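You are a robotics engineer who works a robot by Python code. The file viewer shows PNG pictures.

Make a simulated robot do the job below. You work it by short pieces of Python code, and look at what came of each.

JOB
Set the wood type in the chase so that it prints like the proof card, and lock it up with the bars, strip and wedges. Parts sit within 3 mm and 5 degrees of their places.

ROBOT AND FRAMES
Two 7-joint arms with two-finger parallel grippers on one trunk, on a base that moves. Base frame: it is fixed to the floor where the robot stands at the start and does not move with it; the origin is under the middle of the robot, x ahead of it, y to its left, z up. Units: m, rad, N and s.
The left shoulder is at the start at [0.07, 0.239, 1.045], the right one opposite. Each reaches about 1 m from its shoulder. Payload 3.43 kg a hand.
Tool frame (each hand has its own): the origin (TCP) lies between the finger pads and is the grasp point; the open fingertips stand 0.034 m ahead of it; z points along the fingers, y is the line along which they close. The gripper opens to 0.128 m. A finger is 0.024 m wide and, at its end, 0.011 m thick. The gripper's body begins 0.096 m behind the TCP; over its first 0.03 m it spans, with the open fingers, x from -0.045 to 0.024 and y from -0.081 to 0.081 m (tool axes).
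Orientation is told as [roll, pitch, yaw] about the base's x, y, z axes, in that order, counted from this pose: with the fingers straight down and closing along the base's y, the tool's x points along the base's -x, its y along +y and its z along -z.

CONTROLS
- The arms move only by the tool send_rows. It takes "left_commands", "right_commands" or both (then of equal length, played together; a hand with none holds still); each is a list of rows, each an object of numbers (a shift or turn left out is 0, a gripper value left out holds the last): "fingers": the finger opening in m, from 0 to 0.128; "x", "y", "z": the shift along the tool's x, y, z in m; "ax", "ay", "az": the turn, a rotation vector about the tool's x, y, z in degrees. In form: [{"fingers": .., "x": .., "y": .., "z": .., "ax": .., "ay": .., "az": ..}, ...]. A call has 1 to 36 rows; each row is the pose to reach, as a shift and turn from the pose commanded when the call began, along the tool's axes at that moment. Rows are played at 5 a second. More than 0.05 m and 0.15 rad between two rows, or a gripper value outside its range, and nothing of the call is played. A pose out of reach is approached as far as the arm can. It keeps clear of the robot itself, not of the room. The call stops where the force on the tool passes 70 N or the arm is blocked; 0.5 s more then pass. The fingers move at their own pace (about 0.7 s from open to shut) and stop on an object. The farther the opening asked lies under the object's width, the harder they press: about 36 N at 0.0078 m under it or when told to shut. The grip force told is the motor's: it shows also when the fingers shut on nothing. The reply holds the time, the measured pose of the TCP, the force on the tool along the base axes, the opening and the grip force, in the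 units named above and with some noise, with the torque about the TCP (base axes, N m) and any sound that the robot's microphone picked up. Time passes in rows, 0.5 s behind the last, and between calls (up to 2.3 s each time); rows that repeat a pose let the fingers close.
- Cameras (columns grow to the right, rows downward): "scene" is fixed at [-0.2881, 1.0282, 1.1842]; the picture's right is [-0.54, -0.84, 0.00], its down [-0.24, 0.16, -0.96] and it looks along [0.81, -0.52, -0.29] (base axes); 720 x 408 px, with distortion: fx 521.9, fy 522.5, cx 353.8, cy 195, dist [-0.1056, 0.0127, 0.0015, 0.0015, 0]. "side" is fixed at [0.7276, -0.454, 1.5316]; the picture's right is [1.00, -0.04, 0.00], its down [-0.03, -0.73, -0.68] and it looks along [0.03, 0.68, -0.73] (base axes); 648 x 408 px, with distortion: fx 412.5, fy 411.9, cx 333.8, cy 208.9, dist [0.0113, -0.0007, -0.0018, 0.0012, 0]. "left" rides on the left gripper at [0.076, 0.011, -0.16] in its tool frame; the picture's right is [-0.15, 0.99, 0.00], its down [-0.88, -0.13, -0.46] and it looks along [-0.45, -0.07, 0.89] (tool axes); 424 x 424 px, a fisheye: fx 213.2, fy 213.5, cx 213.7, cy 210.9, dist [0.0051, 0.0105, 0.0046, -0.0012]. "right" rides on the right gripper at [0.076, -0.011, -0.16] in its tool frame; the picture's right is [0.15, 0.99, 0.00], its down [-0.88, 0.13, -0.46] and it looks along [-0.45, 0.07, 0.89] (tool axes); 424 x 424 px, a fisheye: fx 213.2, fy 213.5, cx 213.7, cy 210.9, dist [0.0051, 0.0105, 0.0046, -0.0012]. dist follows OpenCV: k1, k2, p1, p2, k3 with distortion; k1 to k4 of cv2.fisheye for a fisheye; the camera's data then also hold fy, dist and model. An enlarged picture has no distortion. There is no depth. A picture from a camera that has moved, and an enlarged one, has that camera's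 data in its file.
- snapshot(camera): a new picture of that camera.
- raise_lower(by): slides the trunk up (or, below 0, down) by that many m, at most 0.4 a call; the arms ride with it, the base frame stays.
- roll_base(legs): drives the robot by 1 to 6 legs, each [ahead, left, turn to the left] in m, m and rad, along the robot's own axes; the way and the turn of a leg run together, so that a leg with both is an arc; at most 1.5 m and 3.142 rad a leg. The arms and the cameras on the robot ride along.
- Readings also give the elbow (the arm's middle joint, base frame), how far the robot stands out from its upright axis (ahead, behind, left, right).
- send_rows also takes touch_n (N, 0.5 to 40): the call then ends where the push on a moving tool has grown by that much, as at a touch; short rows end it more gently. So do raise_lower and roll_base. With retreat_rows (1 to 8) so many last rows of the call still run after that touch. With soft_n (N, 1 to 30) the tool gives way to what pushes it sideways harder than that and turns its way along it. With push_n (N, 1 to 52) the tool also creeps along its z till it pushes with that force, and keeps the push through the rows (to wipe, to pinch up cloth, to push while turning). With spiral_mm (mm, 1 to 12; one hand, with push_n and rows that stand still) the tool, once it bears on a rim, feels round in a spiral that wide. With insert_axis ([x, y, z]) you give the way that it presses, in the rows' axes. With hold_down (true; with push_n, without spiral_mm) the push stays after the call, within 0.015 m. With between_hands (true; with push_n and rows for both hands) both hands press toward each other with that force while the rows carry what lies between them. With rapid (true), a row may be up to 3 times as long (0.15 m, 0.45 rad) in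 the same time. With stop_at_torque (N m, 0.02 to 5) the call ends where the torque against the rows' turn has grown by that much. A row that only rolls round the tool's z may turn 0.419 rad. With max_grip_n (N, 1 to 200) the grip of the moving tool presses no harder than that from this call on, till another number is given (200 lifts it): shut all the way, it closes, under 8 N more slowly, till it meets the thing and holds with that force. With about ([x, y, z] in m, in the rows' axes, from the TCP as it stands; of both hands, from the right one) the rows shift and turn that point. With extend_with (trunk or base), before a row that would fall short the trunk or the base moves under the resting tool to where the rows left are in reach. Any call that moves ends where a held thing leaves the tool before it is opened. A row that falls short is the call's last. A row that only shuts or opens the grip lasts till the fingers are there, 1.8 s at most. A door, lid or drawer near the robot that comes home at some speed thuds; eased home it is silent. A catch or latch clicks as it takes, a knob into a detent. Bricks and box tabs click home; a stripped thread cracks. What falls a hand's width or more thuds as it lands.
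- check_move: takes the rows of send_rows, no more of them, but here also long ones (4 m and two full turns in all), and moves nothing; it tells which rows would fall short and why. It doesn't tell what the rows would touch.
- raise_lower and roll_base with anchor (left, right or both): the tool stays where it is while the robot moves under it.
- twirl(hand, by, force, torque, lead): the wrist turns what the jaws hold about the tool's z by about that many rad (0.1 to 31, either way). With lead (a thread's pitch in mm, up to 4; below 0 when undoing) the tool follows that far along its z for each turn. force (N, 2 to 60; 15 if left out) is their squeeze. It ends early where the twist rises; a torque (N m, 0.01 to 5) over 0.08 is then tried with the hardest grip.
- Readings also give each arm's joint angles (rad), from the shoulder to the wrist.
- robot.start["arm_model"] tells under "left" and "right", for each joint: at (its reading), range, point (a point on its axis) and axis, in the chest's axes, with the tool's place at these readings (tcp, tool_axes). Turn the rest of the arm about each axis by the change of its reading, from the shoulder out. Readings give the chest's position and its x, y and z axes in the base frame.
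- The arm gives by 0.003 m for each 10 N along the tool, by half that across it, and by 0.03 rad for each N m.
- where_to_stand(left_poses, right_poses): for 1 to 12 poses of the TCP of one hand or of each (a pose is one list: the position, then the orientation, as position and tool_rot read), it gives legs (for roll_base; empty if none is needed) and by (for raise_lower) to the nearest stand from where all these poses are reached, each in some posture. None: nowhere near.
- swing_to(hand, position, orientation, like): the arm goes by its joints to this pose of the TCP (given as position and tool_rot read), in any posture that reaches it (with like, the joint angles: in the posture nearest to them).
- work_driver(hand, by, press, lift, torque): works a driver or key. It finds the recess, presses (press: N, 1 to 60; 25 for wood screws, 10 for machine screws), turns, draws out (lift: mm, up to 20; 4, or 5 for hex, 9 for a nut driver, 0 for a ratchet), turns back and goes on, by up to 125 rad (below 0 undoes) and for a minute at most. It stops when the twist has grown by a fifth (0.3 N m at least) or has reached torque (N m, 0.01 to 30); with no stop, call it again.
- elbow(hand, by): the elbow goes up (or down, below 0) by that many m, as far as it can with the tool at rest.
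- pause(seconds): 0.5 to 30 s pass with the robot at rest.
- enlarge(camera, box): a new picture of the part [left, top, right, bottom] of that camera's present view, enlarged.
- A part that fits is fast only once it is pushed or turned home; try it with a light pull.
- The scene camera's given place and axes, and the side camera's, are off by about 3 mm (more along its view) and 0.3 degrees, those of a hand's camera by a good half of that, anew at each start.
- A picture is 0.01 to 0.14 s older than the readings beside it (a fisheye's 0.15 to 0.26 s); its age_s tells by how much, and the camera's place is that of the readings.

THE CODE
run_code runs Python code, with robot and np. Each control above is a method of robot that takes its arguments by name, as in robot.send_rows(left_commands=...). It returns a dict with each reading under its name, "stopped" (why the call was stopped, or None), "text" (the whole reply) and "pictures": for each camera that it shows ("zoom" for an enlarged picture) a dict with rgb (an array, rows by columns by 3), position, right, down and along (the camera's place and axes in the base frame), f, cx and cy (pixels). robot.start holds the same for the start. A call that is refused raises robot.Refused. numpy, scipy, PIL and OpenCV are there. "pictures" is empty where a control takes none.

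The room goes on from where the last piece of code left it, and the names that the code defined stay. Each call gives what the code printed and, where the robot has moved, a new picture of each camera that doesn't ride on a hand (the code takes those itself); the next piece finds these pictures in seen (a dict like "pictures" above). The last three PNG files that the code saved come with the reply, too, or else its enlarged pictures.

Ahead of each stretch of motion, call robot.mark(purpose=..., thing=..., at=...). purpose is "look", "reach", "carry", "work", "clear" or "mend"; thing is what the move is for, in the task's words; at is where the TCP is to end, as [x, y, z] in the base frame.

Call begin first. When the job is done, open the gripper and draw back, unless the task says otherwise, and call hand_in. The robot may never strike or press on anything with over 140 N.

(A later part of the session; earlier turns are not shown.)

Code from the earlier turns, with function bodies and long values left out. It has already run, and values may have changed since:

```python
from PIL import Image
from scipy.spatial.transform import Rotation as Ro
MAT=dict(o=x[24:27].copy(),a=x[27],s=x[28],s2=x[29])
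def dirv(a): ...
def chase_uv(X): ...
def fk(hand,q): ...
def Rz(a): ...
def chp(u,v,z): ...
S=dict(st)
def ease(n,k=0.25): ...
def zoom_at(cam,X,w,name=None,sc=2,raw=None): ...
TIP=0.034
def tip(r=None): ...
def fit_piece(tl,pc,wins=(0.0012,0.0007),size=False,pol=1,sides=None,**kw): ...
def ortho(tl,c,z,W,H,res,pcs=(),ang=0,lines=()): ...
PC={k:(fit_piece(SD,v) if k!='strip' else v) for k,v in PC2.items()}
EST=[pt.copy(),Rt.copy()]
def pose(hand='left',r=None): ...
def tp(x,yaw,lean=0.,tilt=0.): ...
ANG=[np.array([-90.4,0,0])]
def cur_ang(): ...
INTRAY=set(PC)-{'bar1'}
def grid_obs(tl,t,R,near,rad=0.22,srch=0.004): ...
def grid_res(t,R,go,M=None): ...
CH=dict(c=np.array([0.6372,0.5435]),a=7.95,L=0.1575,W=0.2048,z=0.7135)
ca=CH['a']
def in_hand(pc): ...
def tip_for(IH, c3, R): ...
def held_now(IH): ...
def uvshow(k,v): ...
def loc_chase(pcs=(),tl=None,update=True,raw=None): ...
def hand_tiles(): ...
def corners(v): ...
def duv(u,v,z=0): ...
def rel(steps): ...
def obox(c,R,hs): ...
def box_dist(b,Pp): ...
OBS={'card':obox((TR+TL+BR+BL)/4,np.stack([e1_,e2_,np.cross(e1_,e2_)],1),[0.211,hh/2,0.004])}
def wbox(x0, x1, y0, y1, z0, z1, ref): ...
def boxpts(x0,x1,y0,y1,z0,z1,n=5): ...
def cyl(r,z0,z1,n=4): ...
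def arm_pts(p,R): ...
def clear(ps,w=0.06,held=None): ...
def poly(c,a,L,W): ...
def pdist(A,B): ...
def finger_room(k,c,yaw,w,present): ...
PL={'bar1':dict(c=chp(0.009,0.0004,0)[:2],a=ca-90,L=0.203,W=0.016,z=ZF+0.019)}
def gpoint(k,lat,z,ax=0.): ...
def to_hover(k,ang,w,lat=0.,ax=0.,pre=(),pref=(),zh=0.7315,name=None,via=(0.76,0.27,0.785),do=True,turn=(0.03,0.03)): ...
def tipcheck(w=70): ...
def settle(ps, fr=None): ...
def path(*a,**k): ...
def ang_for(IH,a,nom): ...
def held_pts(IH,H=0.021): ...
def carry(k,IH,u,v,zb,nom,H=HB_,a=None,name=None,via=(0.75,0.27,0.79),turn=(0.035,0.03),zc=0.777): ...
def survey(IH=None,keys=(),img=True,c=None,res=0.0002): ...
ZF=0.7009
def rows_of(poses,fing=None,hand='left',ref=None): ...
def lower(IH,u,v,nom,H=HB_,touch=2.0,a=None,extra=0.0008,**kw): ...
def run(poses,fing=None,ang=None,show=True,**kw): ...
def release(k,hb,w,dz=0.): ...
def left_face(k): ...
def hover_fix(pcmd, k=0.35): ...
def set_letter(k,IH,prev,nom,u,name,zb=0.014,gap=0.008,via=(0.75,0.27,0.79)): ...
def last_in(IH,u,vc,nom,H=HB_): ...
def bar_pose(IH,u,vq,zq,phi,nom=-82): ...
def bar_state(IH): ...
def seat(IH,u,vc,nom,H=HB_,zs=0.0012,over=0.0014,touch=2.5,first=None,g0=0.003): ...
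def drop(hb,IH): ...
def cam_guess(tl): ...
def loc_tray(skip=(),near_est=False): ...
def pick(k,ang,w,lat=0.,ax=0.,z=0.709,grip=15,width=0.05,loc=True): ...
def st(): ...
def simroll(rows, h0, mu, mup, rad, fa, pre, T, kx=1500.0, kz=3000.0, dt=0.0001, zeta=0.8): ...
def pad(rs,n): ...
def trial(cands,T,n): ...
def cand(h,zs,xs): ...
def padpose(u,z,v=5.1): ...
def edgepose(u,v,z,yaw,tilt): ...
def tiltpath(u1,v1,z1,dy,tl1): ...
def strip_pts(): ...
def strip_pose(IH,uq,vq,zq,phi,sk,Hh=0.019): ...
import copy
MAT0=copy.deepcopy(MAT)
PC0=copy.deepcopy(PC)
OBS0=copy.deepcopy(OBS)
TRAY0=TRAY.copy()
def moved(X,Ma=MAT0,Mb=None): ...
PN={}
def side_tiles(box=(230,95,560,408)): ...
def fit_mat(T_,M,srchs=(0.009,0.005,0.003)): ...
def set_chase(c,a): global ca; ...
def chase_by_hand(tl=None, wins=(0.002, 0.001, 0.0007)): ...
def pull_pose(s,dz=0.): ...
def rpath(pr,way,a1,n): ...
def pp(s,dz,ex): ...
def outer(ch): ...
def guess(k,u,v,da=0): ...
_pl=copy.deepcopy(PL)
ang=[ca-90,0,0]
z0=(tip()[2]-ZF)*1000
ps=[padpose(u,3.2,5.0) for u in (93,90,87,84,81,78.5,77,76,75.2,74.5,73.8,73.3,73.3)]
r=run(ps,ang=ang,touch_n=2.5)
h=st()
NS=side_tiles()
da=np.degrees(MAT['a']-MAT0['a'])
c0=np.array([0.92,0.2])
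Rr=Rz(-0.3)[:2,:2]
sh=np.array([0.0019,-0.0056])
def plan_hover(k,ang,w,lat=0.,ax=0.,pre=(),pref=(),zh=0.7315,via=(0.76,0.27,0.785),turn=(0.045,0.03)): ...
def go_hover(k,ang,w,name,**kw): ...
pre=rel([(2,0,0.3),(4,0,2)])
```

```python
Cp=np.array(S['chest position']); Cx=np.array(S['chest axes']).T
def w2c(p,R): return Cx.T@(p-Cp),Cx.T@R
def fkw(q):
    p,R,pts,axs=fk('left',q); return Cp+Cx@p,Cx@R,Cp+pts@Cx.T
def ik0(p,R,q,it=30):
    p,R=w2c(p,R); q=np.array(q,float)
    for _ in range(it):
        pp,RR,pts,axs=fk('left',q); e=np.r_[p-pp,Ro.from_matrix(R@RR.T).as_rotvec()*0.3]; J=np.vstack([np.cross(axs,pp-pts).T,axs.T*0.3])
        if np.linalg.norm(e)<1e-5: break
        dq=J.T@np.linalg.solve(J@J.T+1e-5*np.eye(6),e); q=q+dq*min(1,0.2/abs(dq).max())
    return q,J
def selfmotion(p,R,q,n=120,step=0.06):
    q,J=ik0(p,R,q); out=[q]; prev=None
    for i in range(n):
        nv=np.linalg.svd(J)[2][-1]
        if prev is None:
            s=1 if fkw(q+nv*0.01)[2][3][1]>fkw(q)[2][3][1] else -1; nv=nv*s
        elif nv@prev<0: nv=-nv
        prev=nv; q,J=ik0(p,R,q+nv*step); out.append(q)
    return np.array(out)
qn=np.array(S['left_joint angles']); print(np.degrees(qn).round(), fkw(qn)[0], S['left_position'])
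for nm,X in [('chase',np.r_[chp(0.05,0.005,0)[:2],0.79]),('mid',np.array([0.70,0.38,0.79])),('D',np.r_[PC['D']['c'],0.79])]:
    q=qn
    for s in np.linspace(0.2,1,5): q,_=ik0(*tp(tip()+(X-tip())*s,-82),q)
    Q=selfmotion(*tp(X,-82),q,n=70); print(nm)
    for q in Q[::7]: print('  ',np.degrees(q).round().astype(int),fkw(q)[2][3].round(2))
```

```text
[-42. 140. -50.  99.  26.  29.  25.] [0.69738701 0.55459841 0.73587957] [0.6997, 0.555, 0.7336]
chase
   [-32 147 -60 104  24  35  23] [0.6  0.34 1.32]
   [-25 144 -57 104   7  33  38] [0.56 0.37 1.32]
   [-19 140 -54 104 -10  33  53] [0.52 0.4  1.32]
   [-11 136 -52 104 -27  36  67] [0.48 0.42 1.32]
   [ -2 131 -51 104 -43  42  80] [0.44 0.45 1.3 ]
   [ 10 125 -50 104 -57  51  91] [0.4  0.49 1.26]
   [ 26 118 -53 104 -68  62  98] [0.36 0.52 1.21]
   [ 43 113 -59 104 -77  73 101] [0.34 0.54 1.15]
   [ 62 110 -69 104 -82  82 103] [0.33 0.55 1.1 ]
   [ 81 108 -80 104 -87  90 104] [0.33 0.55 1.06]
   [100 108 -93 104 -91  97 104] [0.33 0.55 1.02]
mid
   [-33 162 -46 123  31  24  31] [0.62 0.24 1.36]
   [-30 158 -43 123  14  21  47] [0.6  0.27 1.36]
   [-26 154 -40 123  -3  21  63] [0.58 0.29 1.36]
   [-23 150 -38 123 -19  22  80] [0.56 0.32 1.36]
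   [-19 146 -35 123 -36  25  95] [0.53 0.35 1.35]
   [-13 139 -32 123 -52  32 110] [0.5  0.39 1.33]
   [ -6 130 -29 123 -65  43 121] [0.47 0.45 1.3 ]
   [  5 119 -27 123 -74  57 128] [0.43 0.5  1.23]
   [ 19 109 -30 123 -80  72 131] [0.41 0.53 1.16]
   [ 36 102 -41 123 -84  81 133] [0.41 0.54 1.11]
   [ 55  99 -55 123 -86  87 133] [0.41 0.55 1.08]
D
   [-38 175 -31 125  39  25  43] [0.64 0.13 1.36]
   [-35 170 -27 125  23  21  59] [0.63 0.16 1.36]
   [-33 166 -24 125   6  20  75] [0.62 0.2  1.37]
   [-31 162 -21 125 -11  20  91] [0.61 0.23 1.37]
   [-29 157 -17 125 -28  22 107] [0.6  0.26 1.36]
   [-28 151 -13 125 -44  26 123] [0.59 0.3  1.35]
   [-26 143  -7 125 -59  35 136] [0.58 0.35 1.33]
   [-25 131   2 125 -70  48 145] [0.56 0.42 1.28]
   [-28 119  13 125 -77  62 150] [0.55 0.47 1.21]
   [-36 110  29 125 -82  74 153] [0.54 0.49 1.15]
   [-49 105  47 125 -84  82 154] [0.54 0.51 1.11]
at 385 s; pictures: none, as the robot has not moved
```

```python
def chain(pts,n=4):
    # pts: (tip xyz, yaw, lean)
    ps=[]; x0=tip(); a0=cur_ang()[:2]
    for x,yaw,ln in pts:
        m=max(1,int(np.ceil(abs(yaw-a0[0])/60)))
        for s in np.arange(1,m+1)/m: ps.append(tp(x0+(np.array(x)-x0)*s,*(a0+(np.array([yaw,ln])-a0)*s)))
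        x0=np.array(x); a0=np.array([yaw,ln])
    rows=[]; p0,R0_=pose()
    return ps
up=lambda X,z=0.78: np.r_[np.asarray(X)[:2],z]
Dp=PC['D']['c']; cD=chp(0.119,0.05,0); cA=chp(0.119,0.06,0); Ap=PC['A1']['c']
ps=chain([(up(tip()),-82,0),(up(Dp),-101,0),(up(Dp,0.712),-101,0),(up(Dp),-101,0),(up(cD),-262,0),(up(cD,0.715),-262,0),(up(cD),-262,0),(up([0.75,0.27]),-265,0),(up(Ap),-267,0),(up(Ap,0.712),-267,0),(up(Ap),-267,0),(up([0.75,0.27]),-265,0),(up(cA),-262,0),(up(cA,0.715),-262,0),(up(cA),-262,0),(up([0.78,0.25]),-250,0),(up(PC['Y2']['c']),-237,0),(up(PC['Y2']['c'],0.712),-237,0)])
print(len(ps),robot.check_move(left_commands=rows_of(ps))['text'])
```

```text
20 every row is in reach
at 385 s; pictures: scene, side
```

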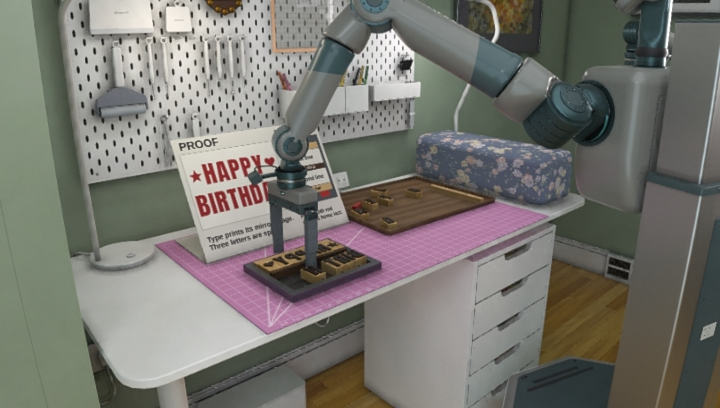

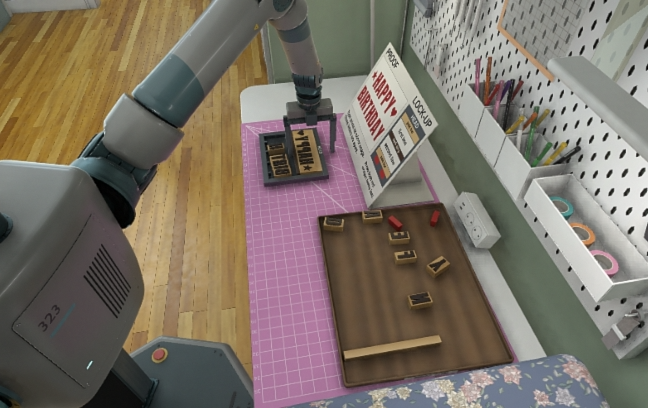

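```python
angD=[PC['D']['a']-270]
go_hover('D',angD,0.058,'letter D',lat=0.0018,pre=pre,pref=[None,None],via=(0.69,0.36,0.785))
pc=EST[0].copy(); tl=loc_tray(); hover_fix(pc)
for k in ['D','A1','E','w1']:
    vv=fit_piece(tl,PC[k]); print(k,((vv['c']-PC[k]['c'])*1000).round(2),round(vv['a']-PC[k]['a'],2),vv['n'])
Image.fromarray(ortho(tl,PC['D']['c'],0.7198,1000,800,0.0002,[PC[k] for k in INTRAY],ang=0)).save('o.png')
zoom_at('side',chp(0.08,0.0,ZF+0.02),100,'z2.png',sc=2)
```

```text
D [-101.1] 16 rows; fingers from row 6 clearance ({}, np.float64(0.421)) every row is in reach
t388.5 stop=- F [-0.6, 0.1, -0.3] w 0.0577 g 0.0 q [-35, 144, -8, 126, -68, 26, 125] el [0.62 0.34 1.3 ]
loc 66 grid, 68/70 edge; vs guess [-0.7 -0.   1.1] rot [ 0.15 -0.13 -0.12] tip err [0.2 0.9 0.6]
D [0.08 0.03] 0.08 [5, 5, 9, 9]
A1 [0.15 0.05] 0.04 [5, 5, 9, 9]
E [ 0.07 -0.16] -0.26 [4, 4, 9, 1]
w1 [-0.08  0.14] -0.04 [2, 2, 7, 7]
at 388 s; pictures: scene, side, o.png, z2.png
```

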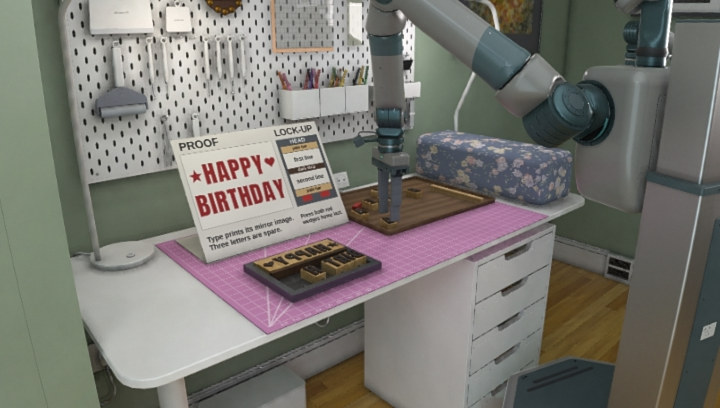

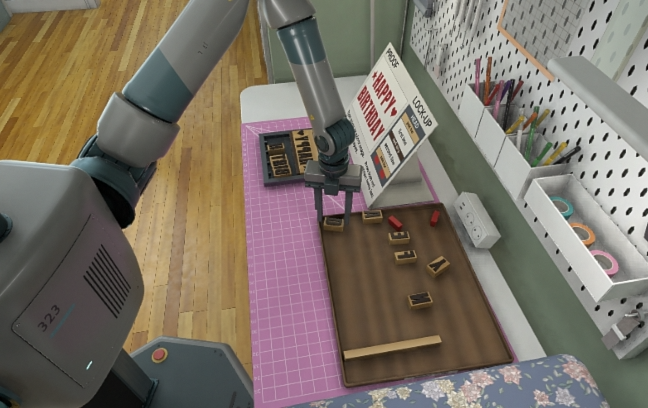

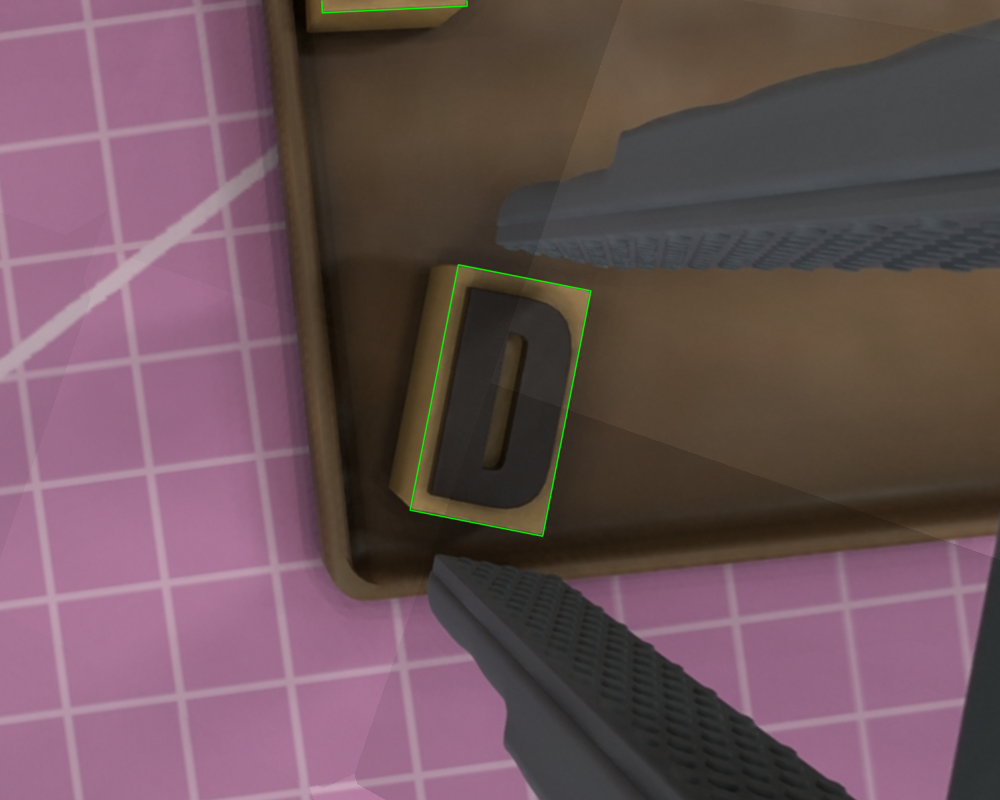

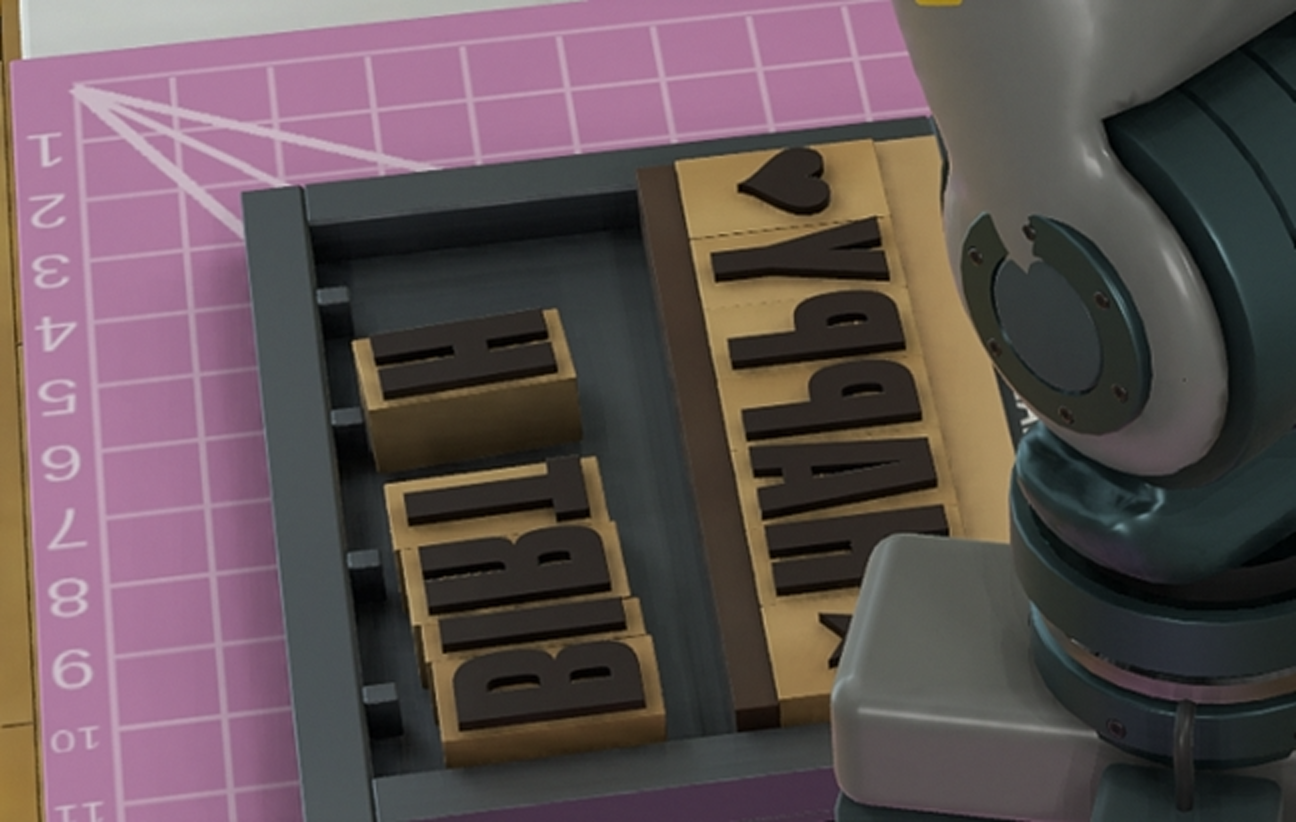

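```python
IH,tl,v=pick('D',angD,0.058,lat=0.0018,z=0.7133,grip=13,loc=False)
U3=0.1205
carry('D',IH,U3,0.0675,0.014,[-262],name='letter D',via=(0.68,0.40,0.79))
pc=EST[0].copy(); tl,hb=survey(IH,keys=['H1','T']); hover_fix(pc)
```

```text
t389.8 stop=- F [-0.3, -0.6, 0.4] w 0.0577 g 0.1 q [-37, 139, -4, 125, -76, 29, 132] el [0.62 0.36 1.27]
t391.1 stop=- F [-0.08, 0.09, 0.2] w 0.0493 g 10.1 q [-37, 139, -4, 125, -76, 30, 131] el [0.63 0.36 1.27]
loc 62 grid, 45/49 edge; vs guess [-0.7 -0.9 -0.2] rot [ 0.16 -0.19  0.08] tip err [ 0.  -1.  -0.1]
 in hand (tool x,y,z mm) [ 2.9  0.1 -6.6] ang 0.11 [5, 0, 9, 9]
D 26 rows, clearance ({}, np.float64(0.536))
t396.8 stop=- F [0.0, -0.9, -0.6] w 0.0493 g 10.7 q [39, 119, -76, 102, -71, 54, -93] el [0.32 0.52 1.18]
loc 43 pts med 0.14 camoff [-1.  -2.  -2.1] rot [ 0.07 -0.06  0.62] tip err(u,v,z) [-2.  -0.  -2.2] ang err [-0.04  0.01  0.39] walls(head,foot,left,right) [None, (0.75, 14), (0.39, 9), (0.41, 4)]
  H1: u 124.1 v 31.7 ztop 20.8 ang 4.1 [5, 5, 9, 9] 0.03
  T: u 121.5 v -22.4 ztop 20.8 ang 1.3 [4, 4, 9, 9] 0.11
  held pred: u 118.5 v 67.5 ztop 32.6 ang 0.4 None 0
  held seen: u 118.6 v 67.4 ztop 32.6 ang 0.2 [5, 0, 9, 3] 0.03
at 397 s; pictures: scene, side, o.png
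```

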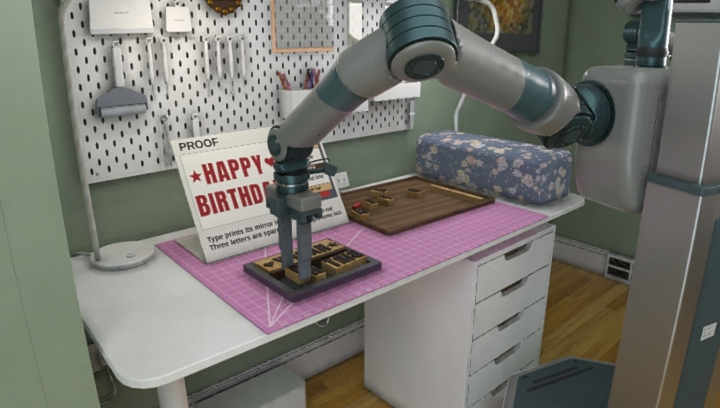

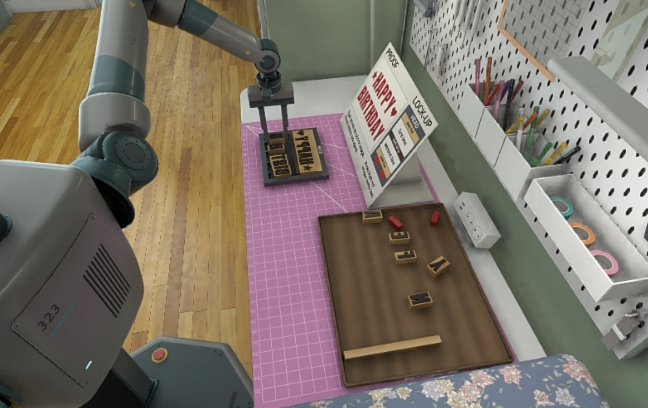

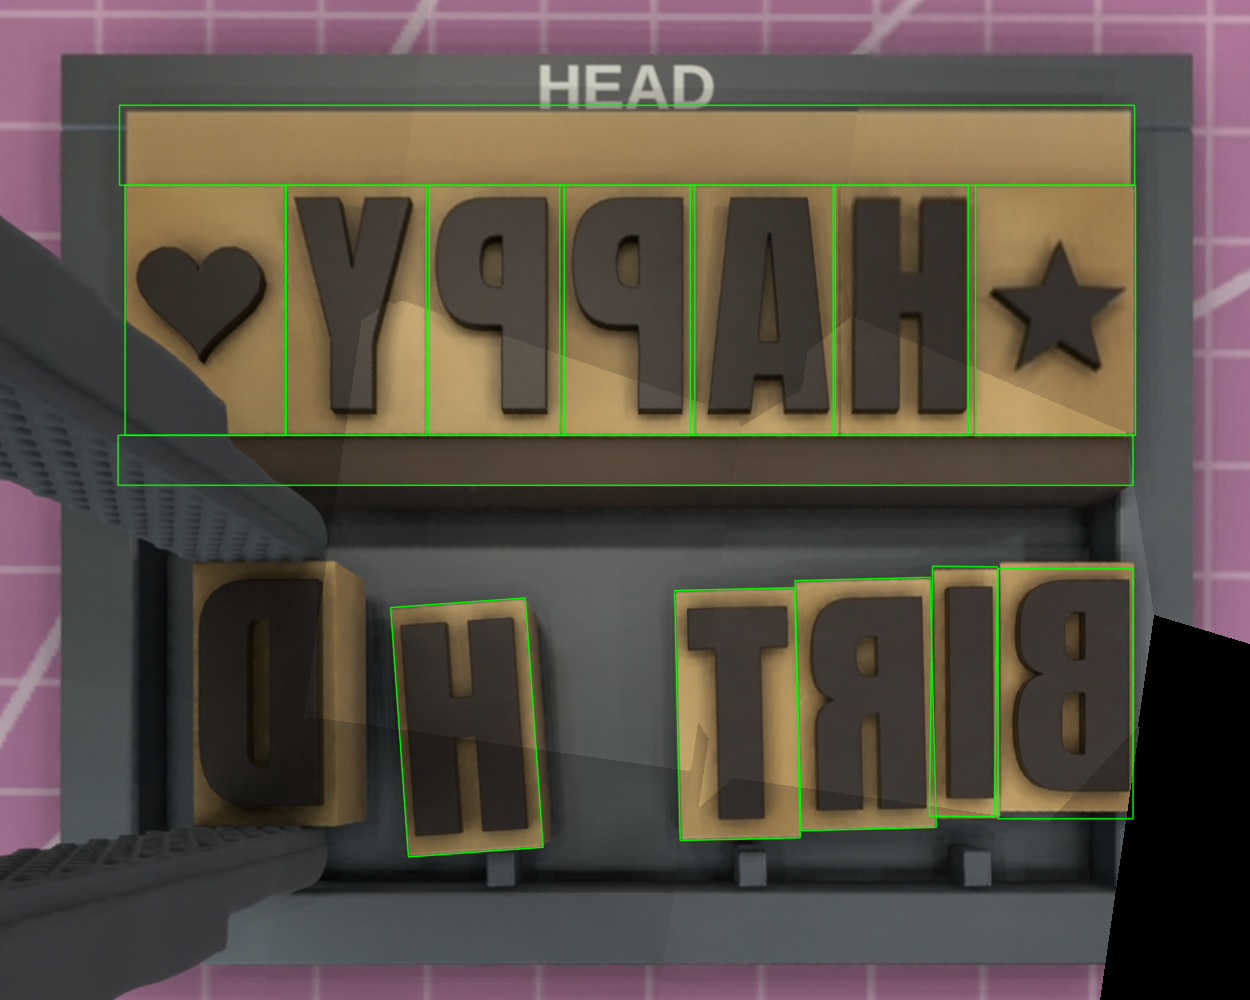

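```python
vc=left_face('T')+0.027+0.0135; print(vc)
r=seat(IH,U3,vc,[-262],zs=0.0012,touch=3.0,over=0.0016,first=0.0635)
guess('H1',123.5,3.2); tl,hb=survey(IH,keys=['H1','T','R'])
print('gap D-H',(chase_uv(hb['c'])[1]-0.0135-left_face('H1'))*1000,'H-T',(chase_uv(PL['H1']['c'])[1]-0.0135-left_face('T'))*1000)
```

```text
0.030119145739561974
 seat (tips 14.2 over its foot, zs 1.2): no stop of 16 F [-0.5, 0.6, -0.6]
loc 43 pts med 0.19 camoff [-0.8 -0.6 -0.3] rot [-0.01  0.24  0.03] tip err(u,v,z) [-0.3  2.   0.3] ang err [-0.08  0.22 -0.19] walls(head,foot,left,right) [None, (0.69, 13), (-0.37, 9), (0.55, 8)]
  H1: u 123.9 v 3.6 ztop 20.8 ang 0.1 [5, 5, 1, 9] 0.06
  T: u 121.4 v -22.3 ztop 20.8 ang 1.2 [4, 4, 1, 9] 0.09
  R: u 119.4 v -48.2 ztop 20.8 ang 1.2 [5, 5, 9, 0] 0.1
  held pred: u 120.2 v 30.5 ztop 22.3 ang -0.2 None 0
  held seen: u 120.4 v 30.5 ztop 22.3 ang -0.3 [5, 0, 9, 9] 0.09
gap D-H -0.12428891600572631 H-T 0.41344751976584926
at 400 s; pictures: scene, side, o.png
```

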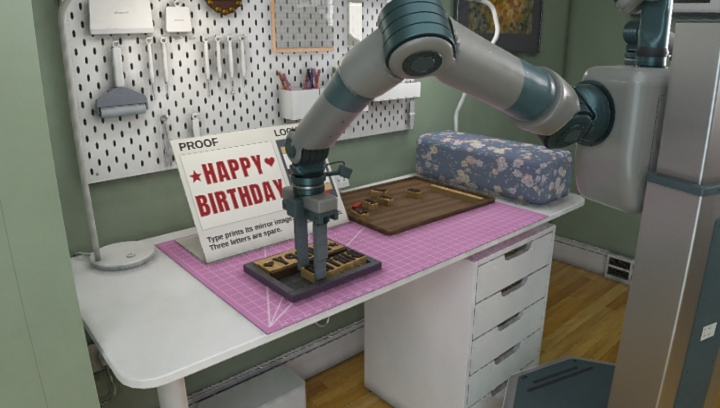

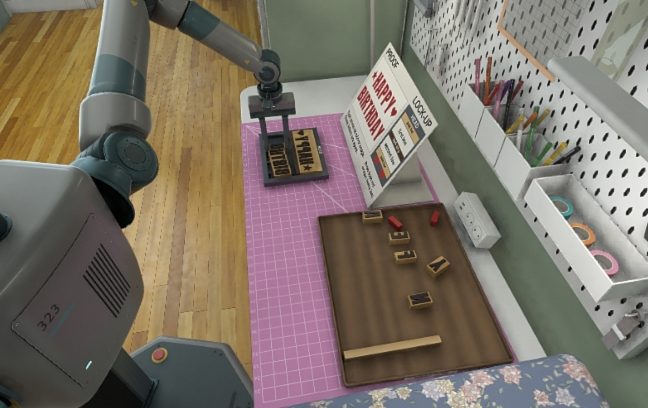

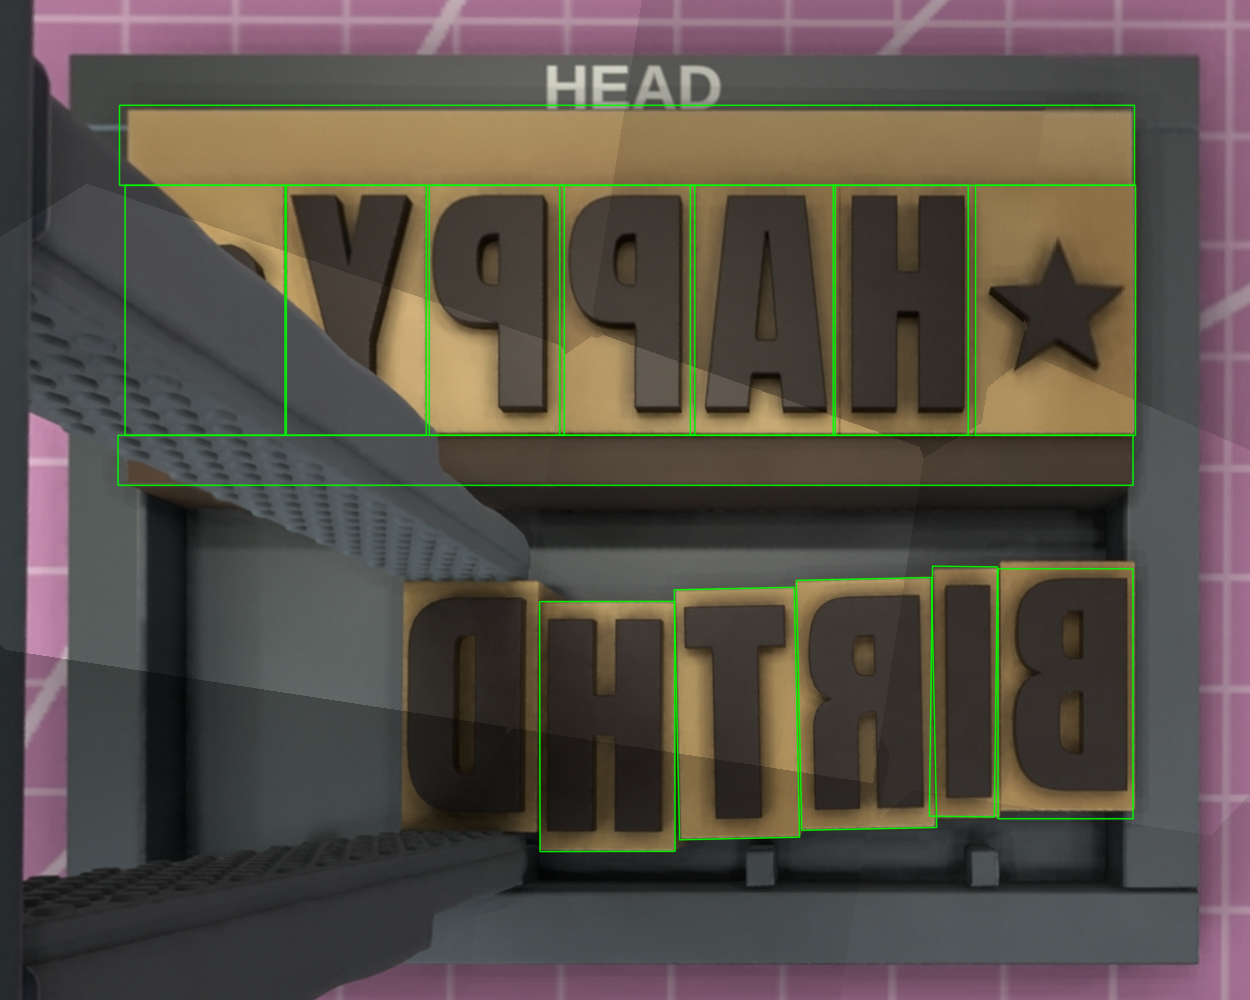

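```python
angA=[PC['A1']['a']-270]
print(finger_room('A1',gpoint('A1',0.001,0.71)[:2],angA[0],0.056,INTRAY))
go_hover('A1',angA,None or 0.056,'letter A',lat=0.001,via=(0.73,0.30,0.785),**release('D',dict(hb,a=ca),0.056,drop(hb,IH)))
pc=EST[0].copy(); tl=loc_tray(); hover_fix(pc)
for k in ['A1','E','w1']:
    vv=fit_piece(tl,PC[k]); print(k,((vv['c']-PC[k]['c'])*1000).round(2),round(vv['a']-PC[k]['a'],2),vv['n'])
Image.fromarray(ortho(tl,PC['A1']['c'],0.7198,1000,800,0.0002,[PC[k] for k in INTRAY],ang=0)).save('o.png')
zoom_at('side',chp(0.08,0.0,ZF+0.02),100,'z2.png',sc=2)
```

```text
[(np.float64(67.8), 'w1'), (np.float64(4.9), 'w1')]
A1 [-267.3] 18 rows; fingers from row 5 clearance ({'card': (0.022, 10)}, np.float64(0.525)) every row is in reach
t404.1 stop=- F [0.1, -0.1, -1.3] w 0.0561 g 0.1 q [51, 65, -44, 106, -103, 103, -45] el [0.59 0.47 0.93]
loc 44 grid, 84/92 edge; vs guess [-0.4  0.4  2.5] rot [0.03 0.14 0.04] tip err [-2.7 -3.7  2.7]
A1 [0.26 0.06] 0.05 [5, 5, 9, 9]
E [ 0.08 -0.1 ] -0.39 [4, 4, 9, 9]
w1 [0.01 0.09] -0.01 [2, 2, 7, 7]
at 404 s; pictures: scene, side, o.png, z2.png
```

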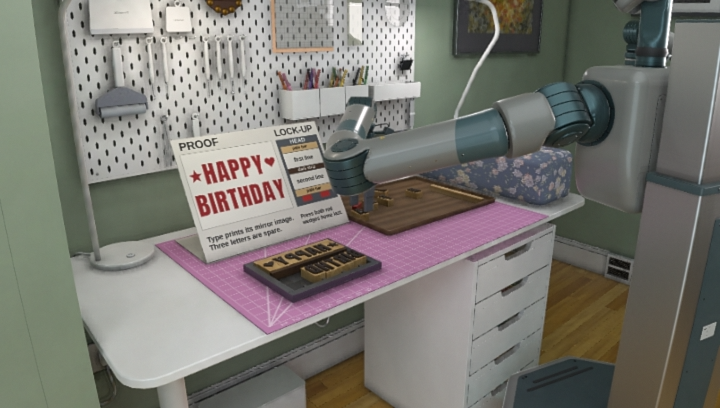

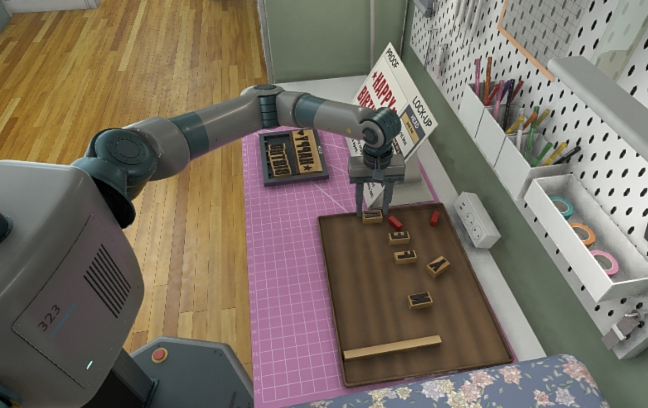

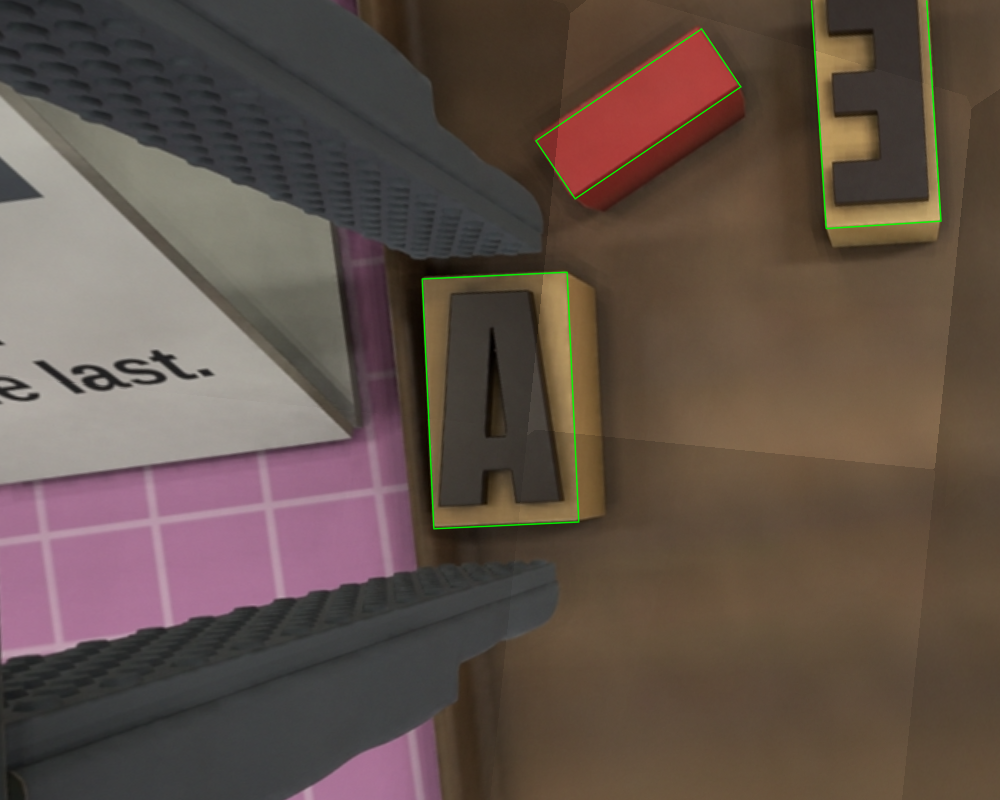

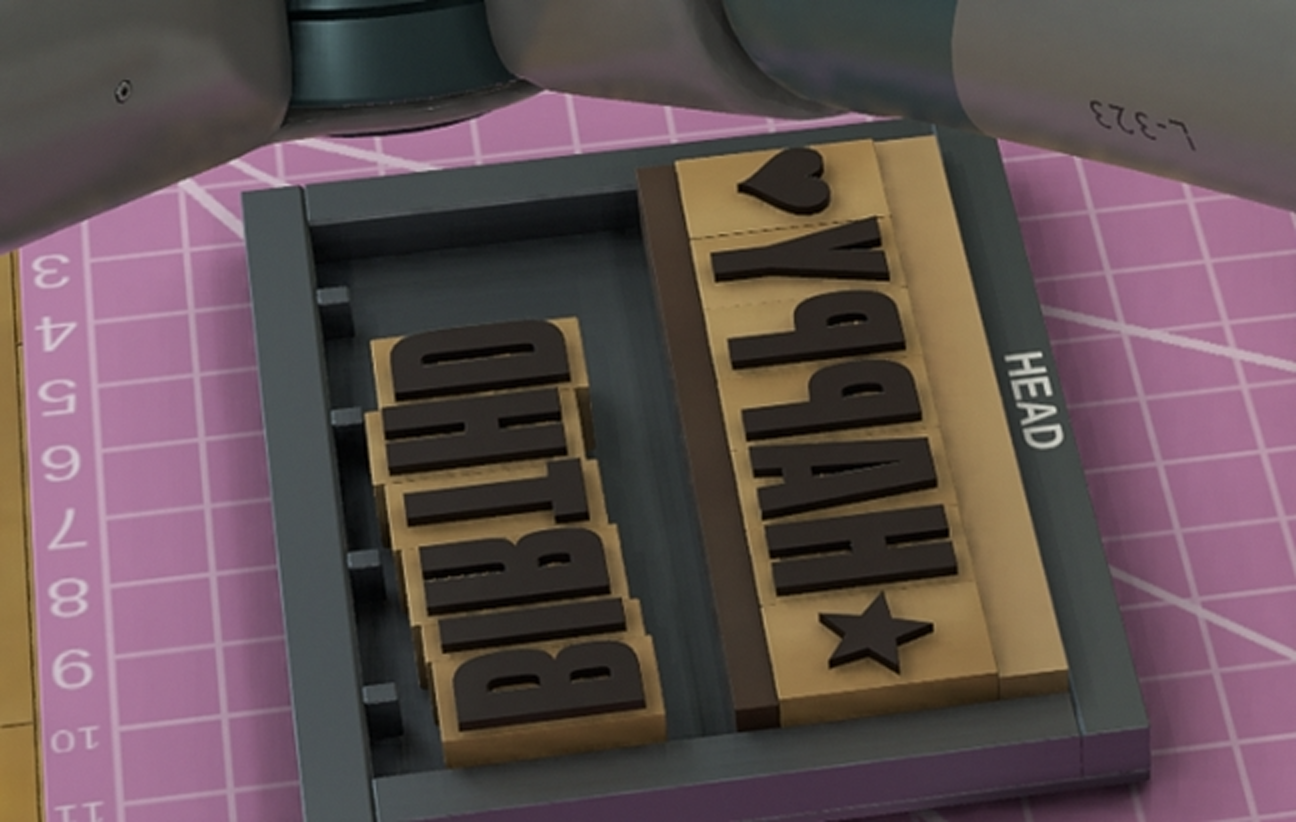

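```python
IH,tl,v=pick('A1',angA,0.056,lat=0.001,z=0.7131,grip=13,loc=False)
uvv=fit_piece(tl,PC['w1']); print('w1 moved',((uvv['c']-PC['w1']['c'])*1000).round(2))
carry('A1',IH,U3,left_face('D')+0.008+0.0145,0.014,[-262],name='letter A',via=(0.73,0.30,0.79))
pc=EST[0].copy(); tl,hb=survey(IH,keys=['D','H1'],img=False); hover_fix(pc)
r=seat(IH,U3,left_face('D')+0.0145-0.0005,[-262],zs=0.0012,touch=3.0,over=0.002)
tl,hb=survey(IH,keys=['D','H1','T','R','B'])
print('left face of A',(chase_uv(hb['c'])[1]+0.0145)*1000)
```

```text
t405.5 stop=- F [-0.6, 0.0, -0.5] w 0.0561 g 0.0 q [49, 65, -44, 105, -103, 101, -46] el [0.59 0.47 0.92]
t406.5 stop=- F [-0.01, 0.11, 0.08] w 0.0492 g 10.1 q [49, 65, -44, 105, -103, 101, -46] el [0.59 0.48 0.92]
loc 34 grid, 71/74 edge; vs guess [-1.  -0.8 -0.3] rot [ 0.06 -0.05 -0.  ] tip err [-0.9 -1.2 -0.4]
 in hand (tool x,y,z mm) [-0.4 -0.3 -7.1] ang -0.14 [0, 5, 9, 9]
w1 moved [0.08 0.06]
A1 17 rows, clearance ({'card': (0.022, 0)}, np.float64(0.533))
t410.1 stop=- F [0.5, 0.2, -0.5] w 0.0492 g 10.8 q [48, 119, -80, 103, -76, 59, -90] el [0.3  0.53 1.16]
loc 44 pts med 0.15 camoff [-0.9 -0.6  2. ] rot [-0.03  0.07  0.02] tip err(u,v,z) [-1.2  1.7 -0.6] ang err [ 0.15 -0.01 -0.06] walls(head,foot,left,right) [None, (0.75, 14), (-0.43, 7), (-0.11, 6)]
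  D: u 120.7 v 29.5 ztop 20.8 ang -0.4 [4, 5, 7, 9] 0.15
  H1: u 124.3 v 2.6 ztop 20.8 ang 0.2 [5, 4, 0, 9] 0.12
  held pred: u 119.3 v 68.2 ztop 34.2 ang -0.1 None 0
  held seen: u 119.9 v 68.1 ztop 34.2 ang -0.1 [5, 0, 9, 7] 0.05
 seat (tips 13.7 over its foot, zs 1.2): stopped in row 8 ( of 8 F [-1.5, 3.1, 0.1]
loc 37 pts med 0.15 camoff [-2.8 -1.2 -0.9] rot [-0.05  0.11  0.07] tip err(u,v,z) [ 1.2  0.6 -3.1] ang err [ 0.34  0.05 -0.04] walls(head,foot,left,right) [None, (0.73, 12), (-0.61, 8), (-0.03, 6)]
  D: u 120.8 v 28.9 ztop 20.8 ang 0.0 [5, 5, 0, 7] 0.09
  H1: u 124.2 v 4.1 ztop 20.8 ang -0.1 [5, 5, 8, 0] 0.07
  T: u 121.7 v -23.3 ztop 20.8 ang 0.2 [4, 4, 0, 9] 0.13
  R: u 119.6 v -48.7 ztop 20.8 ang 0.1 [5, 5, 0, 9] 0.09
  B: u 116.0 v -88.5 ztop 20.8 ang -0.0 [5, 5, 0, 9] 0.08
  held pred: u 119.5 v 56.6 ztop 20.6 ang -0.0 None 0
  held seen: u 120.1 v 56.6 ztop 20.6 ang -0.1 [5, 0, 9, 0] 0.07
left face of A 71.1135453482208
at 413 s; pictures: scene, side, o.png
```

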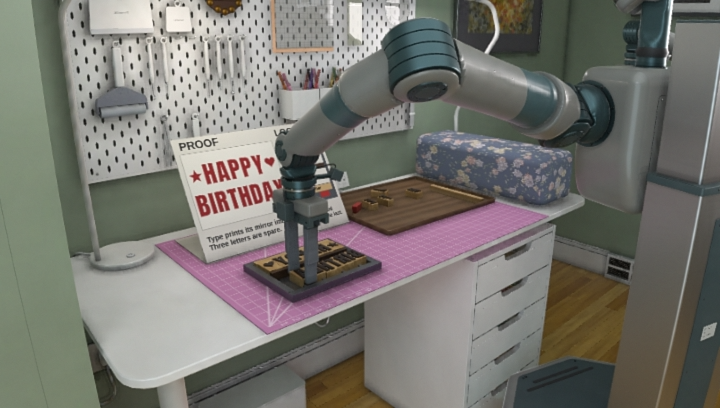

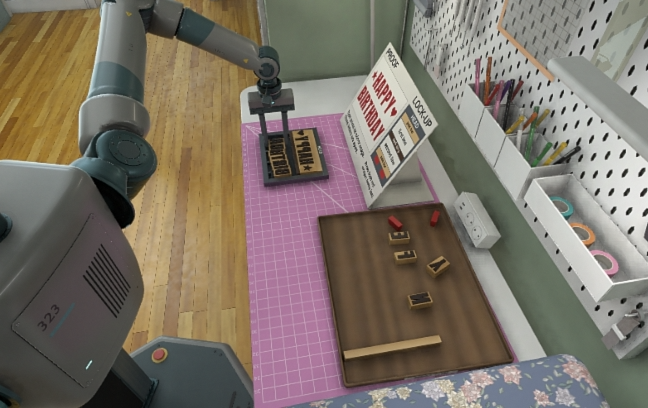

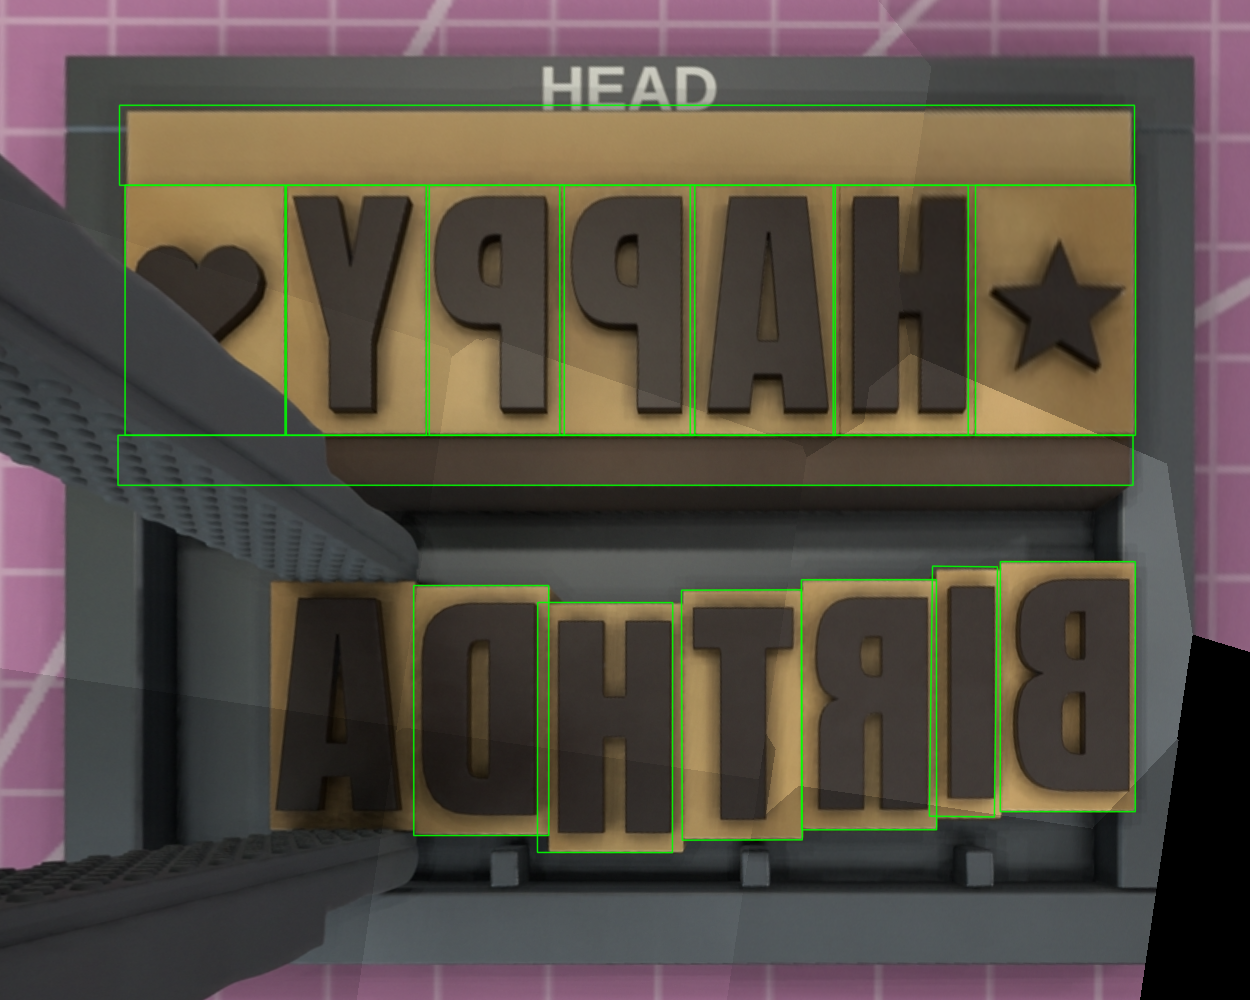

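```python
print({k:(np.round(PC[k]['c'],4),round(PC[k]['a'],1),PC[k]['L'],PC[k]['W'],PC[k]['z']) for k in INTRAY})
for k in PL: uvshow(k,PL[k])
print(OBS)
```

```text
{'N': (array([0.9385, 0.0141]), np.float64(9.3), 0.05, np.float64(0.027), 0.7198), 'w2': (array([1.0238, 0.2559]), np.float64(63.3), 0.04, 0.014, 0.7214), 'F': (array([0.9255, 0.1351]), np.float64(6.2), 0.05, np.float64(0.023), 0.7198), 'w1': (array([0.9163, 0.2432]), np.float64(124.0), 0.04, 0.014, 0.7214), 'E': (array([0.919 , 0.1958]), np.float64(3.7), 0.05, 0.023, 0.7198), 'bar2': (array([ 0.8631, -0.0932]), np.float64(7.7), 0.203, 0.016, 0.718), 'Y2': (array([0.9992, 0.1042]), np.float64(-146.9), 0.05, np.float64(0.028), 0.7198)}
bar1: u 7.7 v -0.3 ztop 19.0 ang -90.0 [0, 3, 40, 34] 0.02
star: u 40.7 v -86.0 ztop 20.8 ang 0.0 [4, 6, 9, 9] 0.1
H2: u 40.7 v -55.0 ztop 20.8 ang 0.0 [5, 5, 1, 0] 0.03
A2: u 40.7 v -27.5 ztop 20.8 ang 0.0 [5, 5, 9, 0] 0.03
P1: u 40.7 v -0.4 ztop 20.8 ang 0.0 [5, 5, 0, 9] 0.04
P2: u 40.7 v 25.7 ztop 20.8 ang 0.0 [5, 5, 8, 0] 0.08
Y1: u 40.7 v 53.9 ztop 20.8 ang 0.0 [0, 5, 0, 9] 0.2
heart: u 40.7 v 84.1 ztop 20.8 ang 0.0 [5, 6, 9, 9] 0.04
strip: u 70.7 v 0.0 ztop 19.0 ang -90.0 [0, 0, 40, 38] 0.02
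B: u 116.0 v -88.5 ztop 20.8 ang -0.0 [5, 5, 0, 9] 0.08
I: u 117.0 v -67.6 ztop 20.8 ang -0.7 [1, 2, 2, 1] 0.26
R: u 119.6 v -48.7 ztop 20.8 ang 0.1 [5, 5, 0, 9] 0.09
T: u 121.7 v -23.3 ztop 20.8 ang 0.2 [4, 4, 0, 9] 0.13
H1: u 124.2 v 4.1 ztop 20.8 ang -0.1 [5, 5, 8, 0] 0.07
D: u 120.8 v 28.9 ztop 20.8 ang 0.0 [5, 5, 0, 7] 0.09
{'card': (array([0.893 , 0.5295, 0.8315]), array([[-0.13808741,  0.48659986,  0.86264271],
       [ 0.99042005,  0.06784325,  0.1202723 ],
       [ 0.        ,  0.87098672, -0.49130655]]), array([0.211     , 0.14983157, 0.004     ])), 'cups': (array([1.12826579, 0.22735707, 1.0425    ]), array([[ 0.99038914, -0.13830888,  0.        ],
       [ 0.13830888,  0.99038914,  0.        ],
       [ 0.        ,  0.        ,  1.        ]]), array([0.05  , 0.15  , 0.0875])), 'cover': (array([ 0.9548859 , -0.33422142,  0.805     ]), array([[ 0.99038914, -0.13830888,  0.        ],
       [ 0.13830888,  0.99038914,  0.        ],
       [ 0.        ,  0.        ,  1.        ]]), array([0.25 , 0.125, 0.115])), 'lamp': (array([ 1.04708512, -0.1097793 ,  1.29      ]), array([[ 0.99038914, -0.13830888,  0.        ],
       [ 0.13830888,  0.99038914,  0.        ],
       [ 0.        ,  0.        ,  1.        ]]), array([0.06, 0.2 , 0.07])), 'socket': (array([1.12137182, 0.25134928, 0.745     ]), array([[ 0.99038914, -0.13830888,  0.        ],
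       [ 0.13830888,  0.99038914,  0.        ],
       [ 0.        ,  0.        ,  1.        ]]), array([0.04 , 0.085, 0.055])), 'tape': (array([ 1.16007921, -0.04450333,  1.015     ]), array([[ 0.99038914, -0.13830888,  0.        ],
       [ 0.13830888,  0.99038914,  0.        ],
       [ 0.        ,  0.        ,  1.        ]]), array([0.05  , 0.1125, 0.03  ]))}
at 413 s; pictures: none, as the robot has not moved
```

```python
tl,hb=survey(IH,keys=())
zoom_at('scene',OBS['card'][0],150,'card.png',2)
zoom_at('side',np.r_[0.8,0.35,0.72],330,'s.png',2)
print(pose()[0],tip(),ANG[0])
```

```text
loc 38 pts med 0.15 camoff [-2.9 -1.2 -0.9] rot [-0.05  0.09  0.07] tip err(u,v,z) [ 0.  0. -0.] ang err [-0.   -0.02 -0.  ] walls(head,foot,left,right) [None, (0.76, 11), (-0.62, 8), (-0.06, 6)]
  held pred: u 119.6 v 56.6 ztop 20.5 ang -0.0 None 0
  held seen: u 120.1 v 56.6 ztop 20.5 ang -0.1 [5, 0, 9, 0] 0.07
[0.59031905 0.58992775 0.74838016] [0.59037735 0.58997961 0.71437957] [-2.61894758e+02 -2.66244289e-01  9.54351422e-02]
at 413 s; pictures: o.png, card.png, s.png
```

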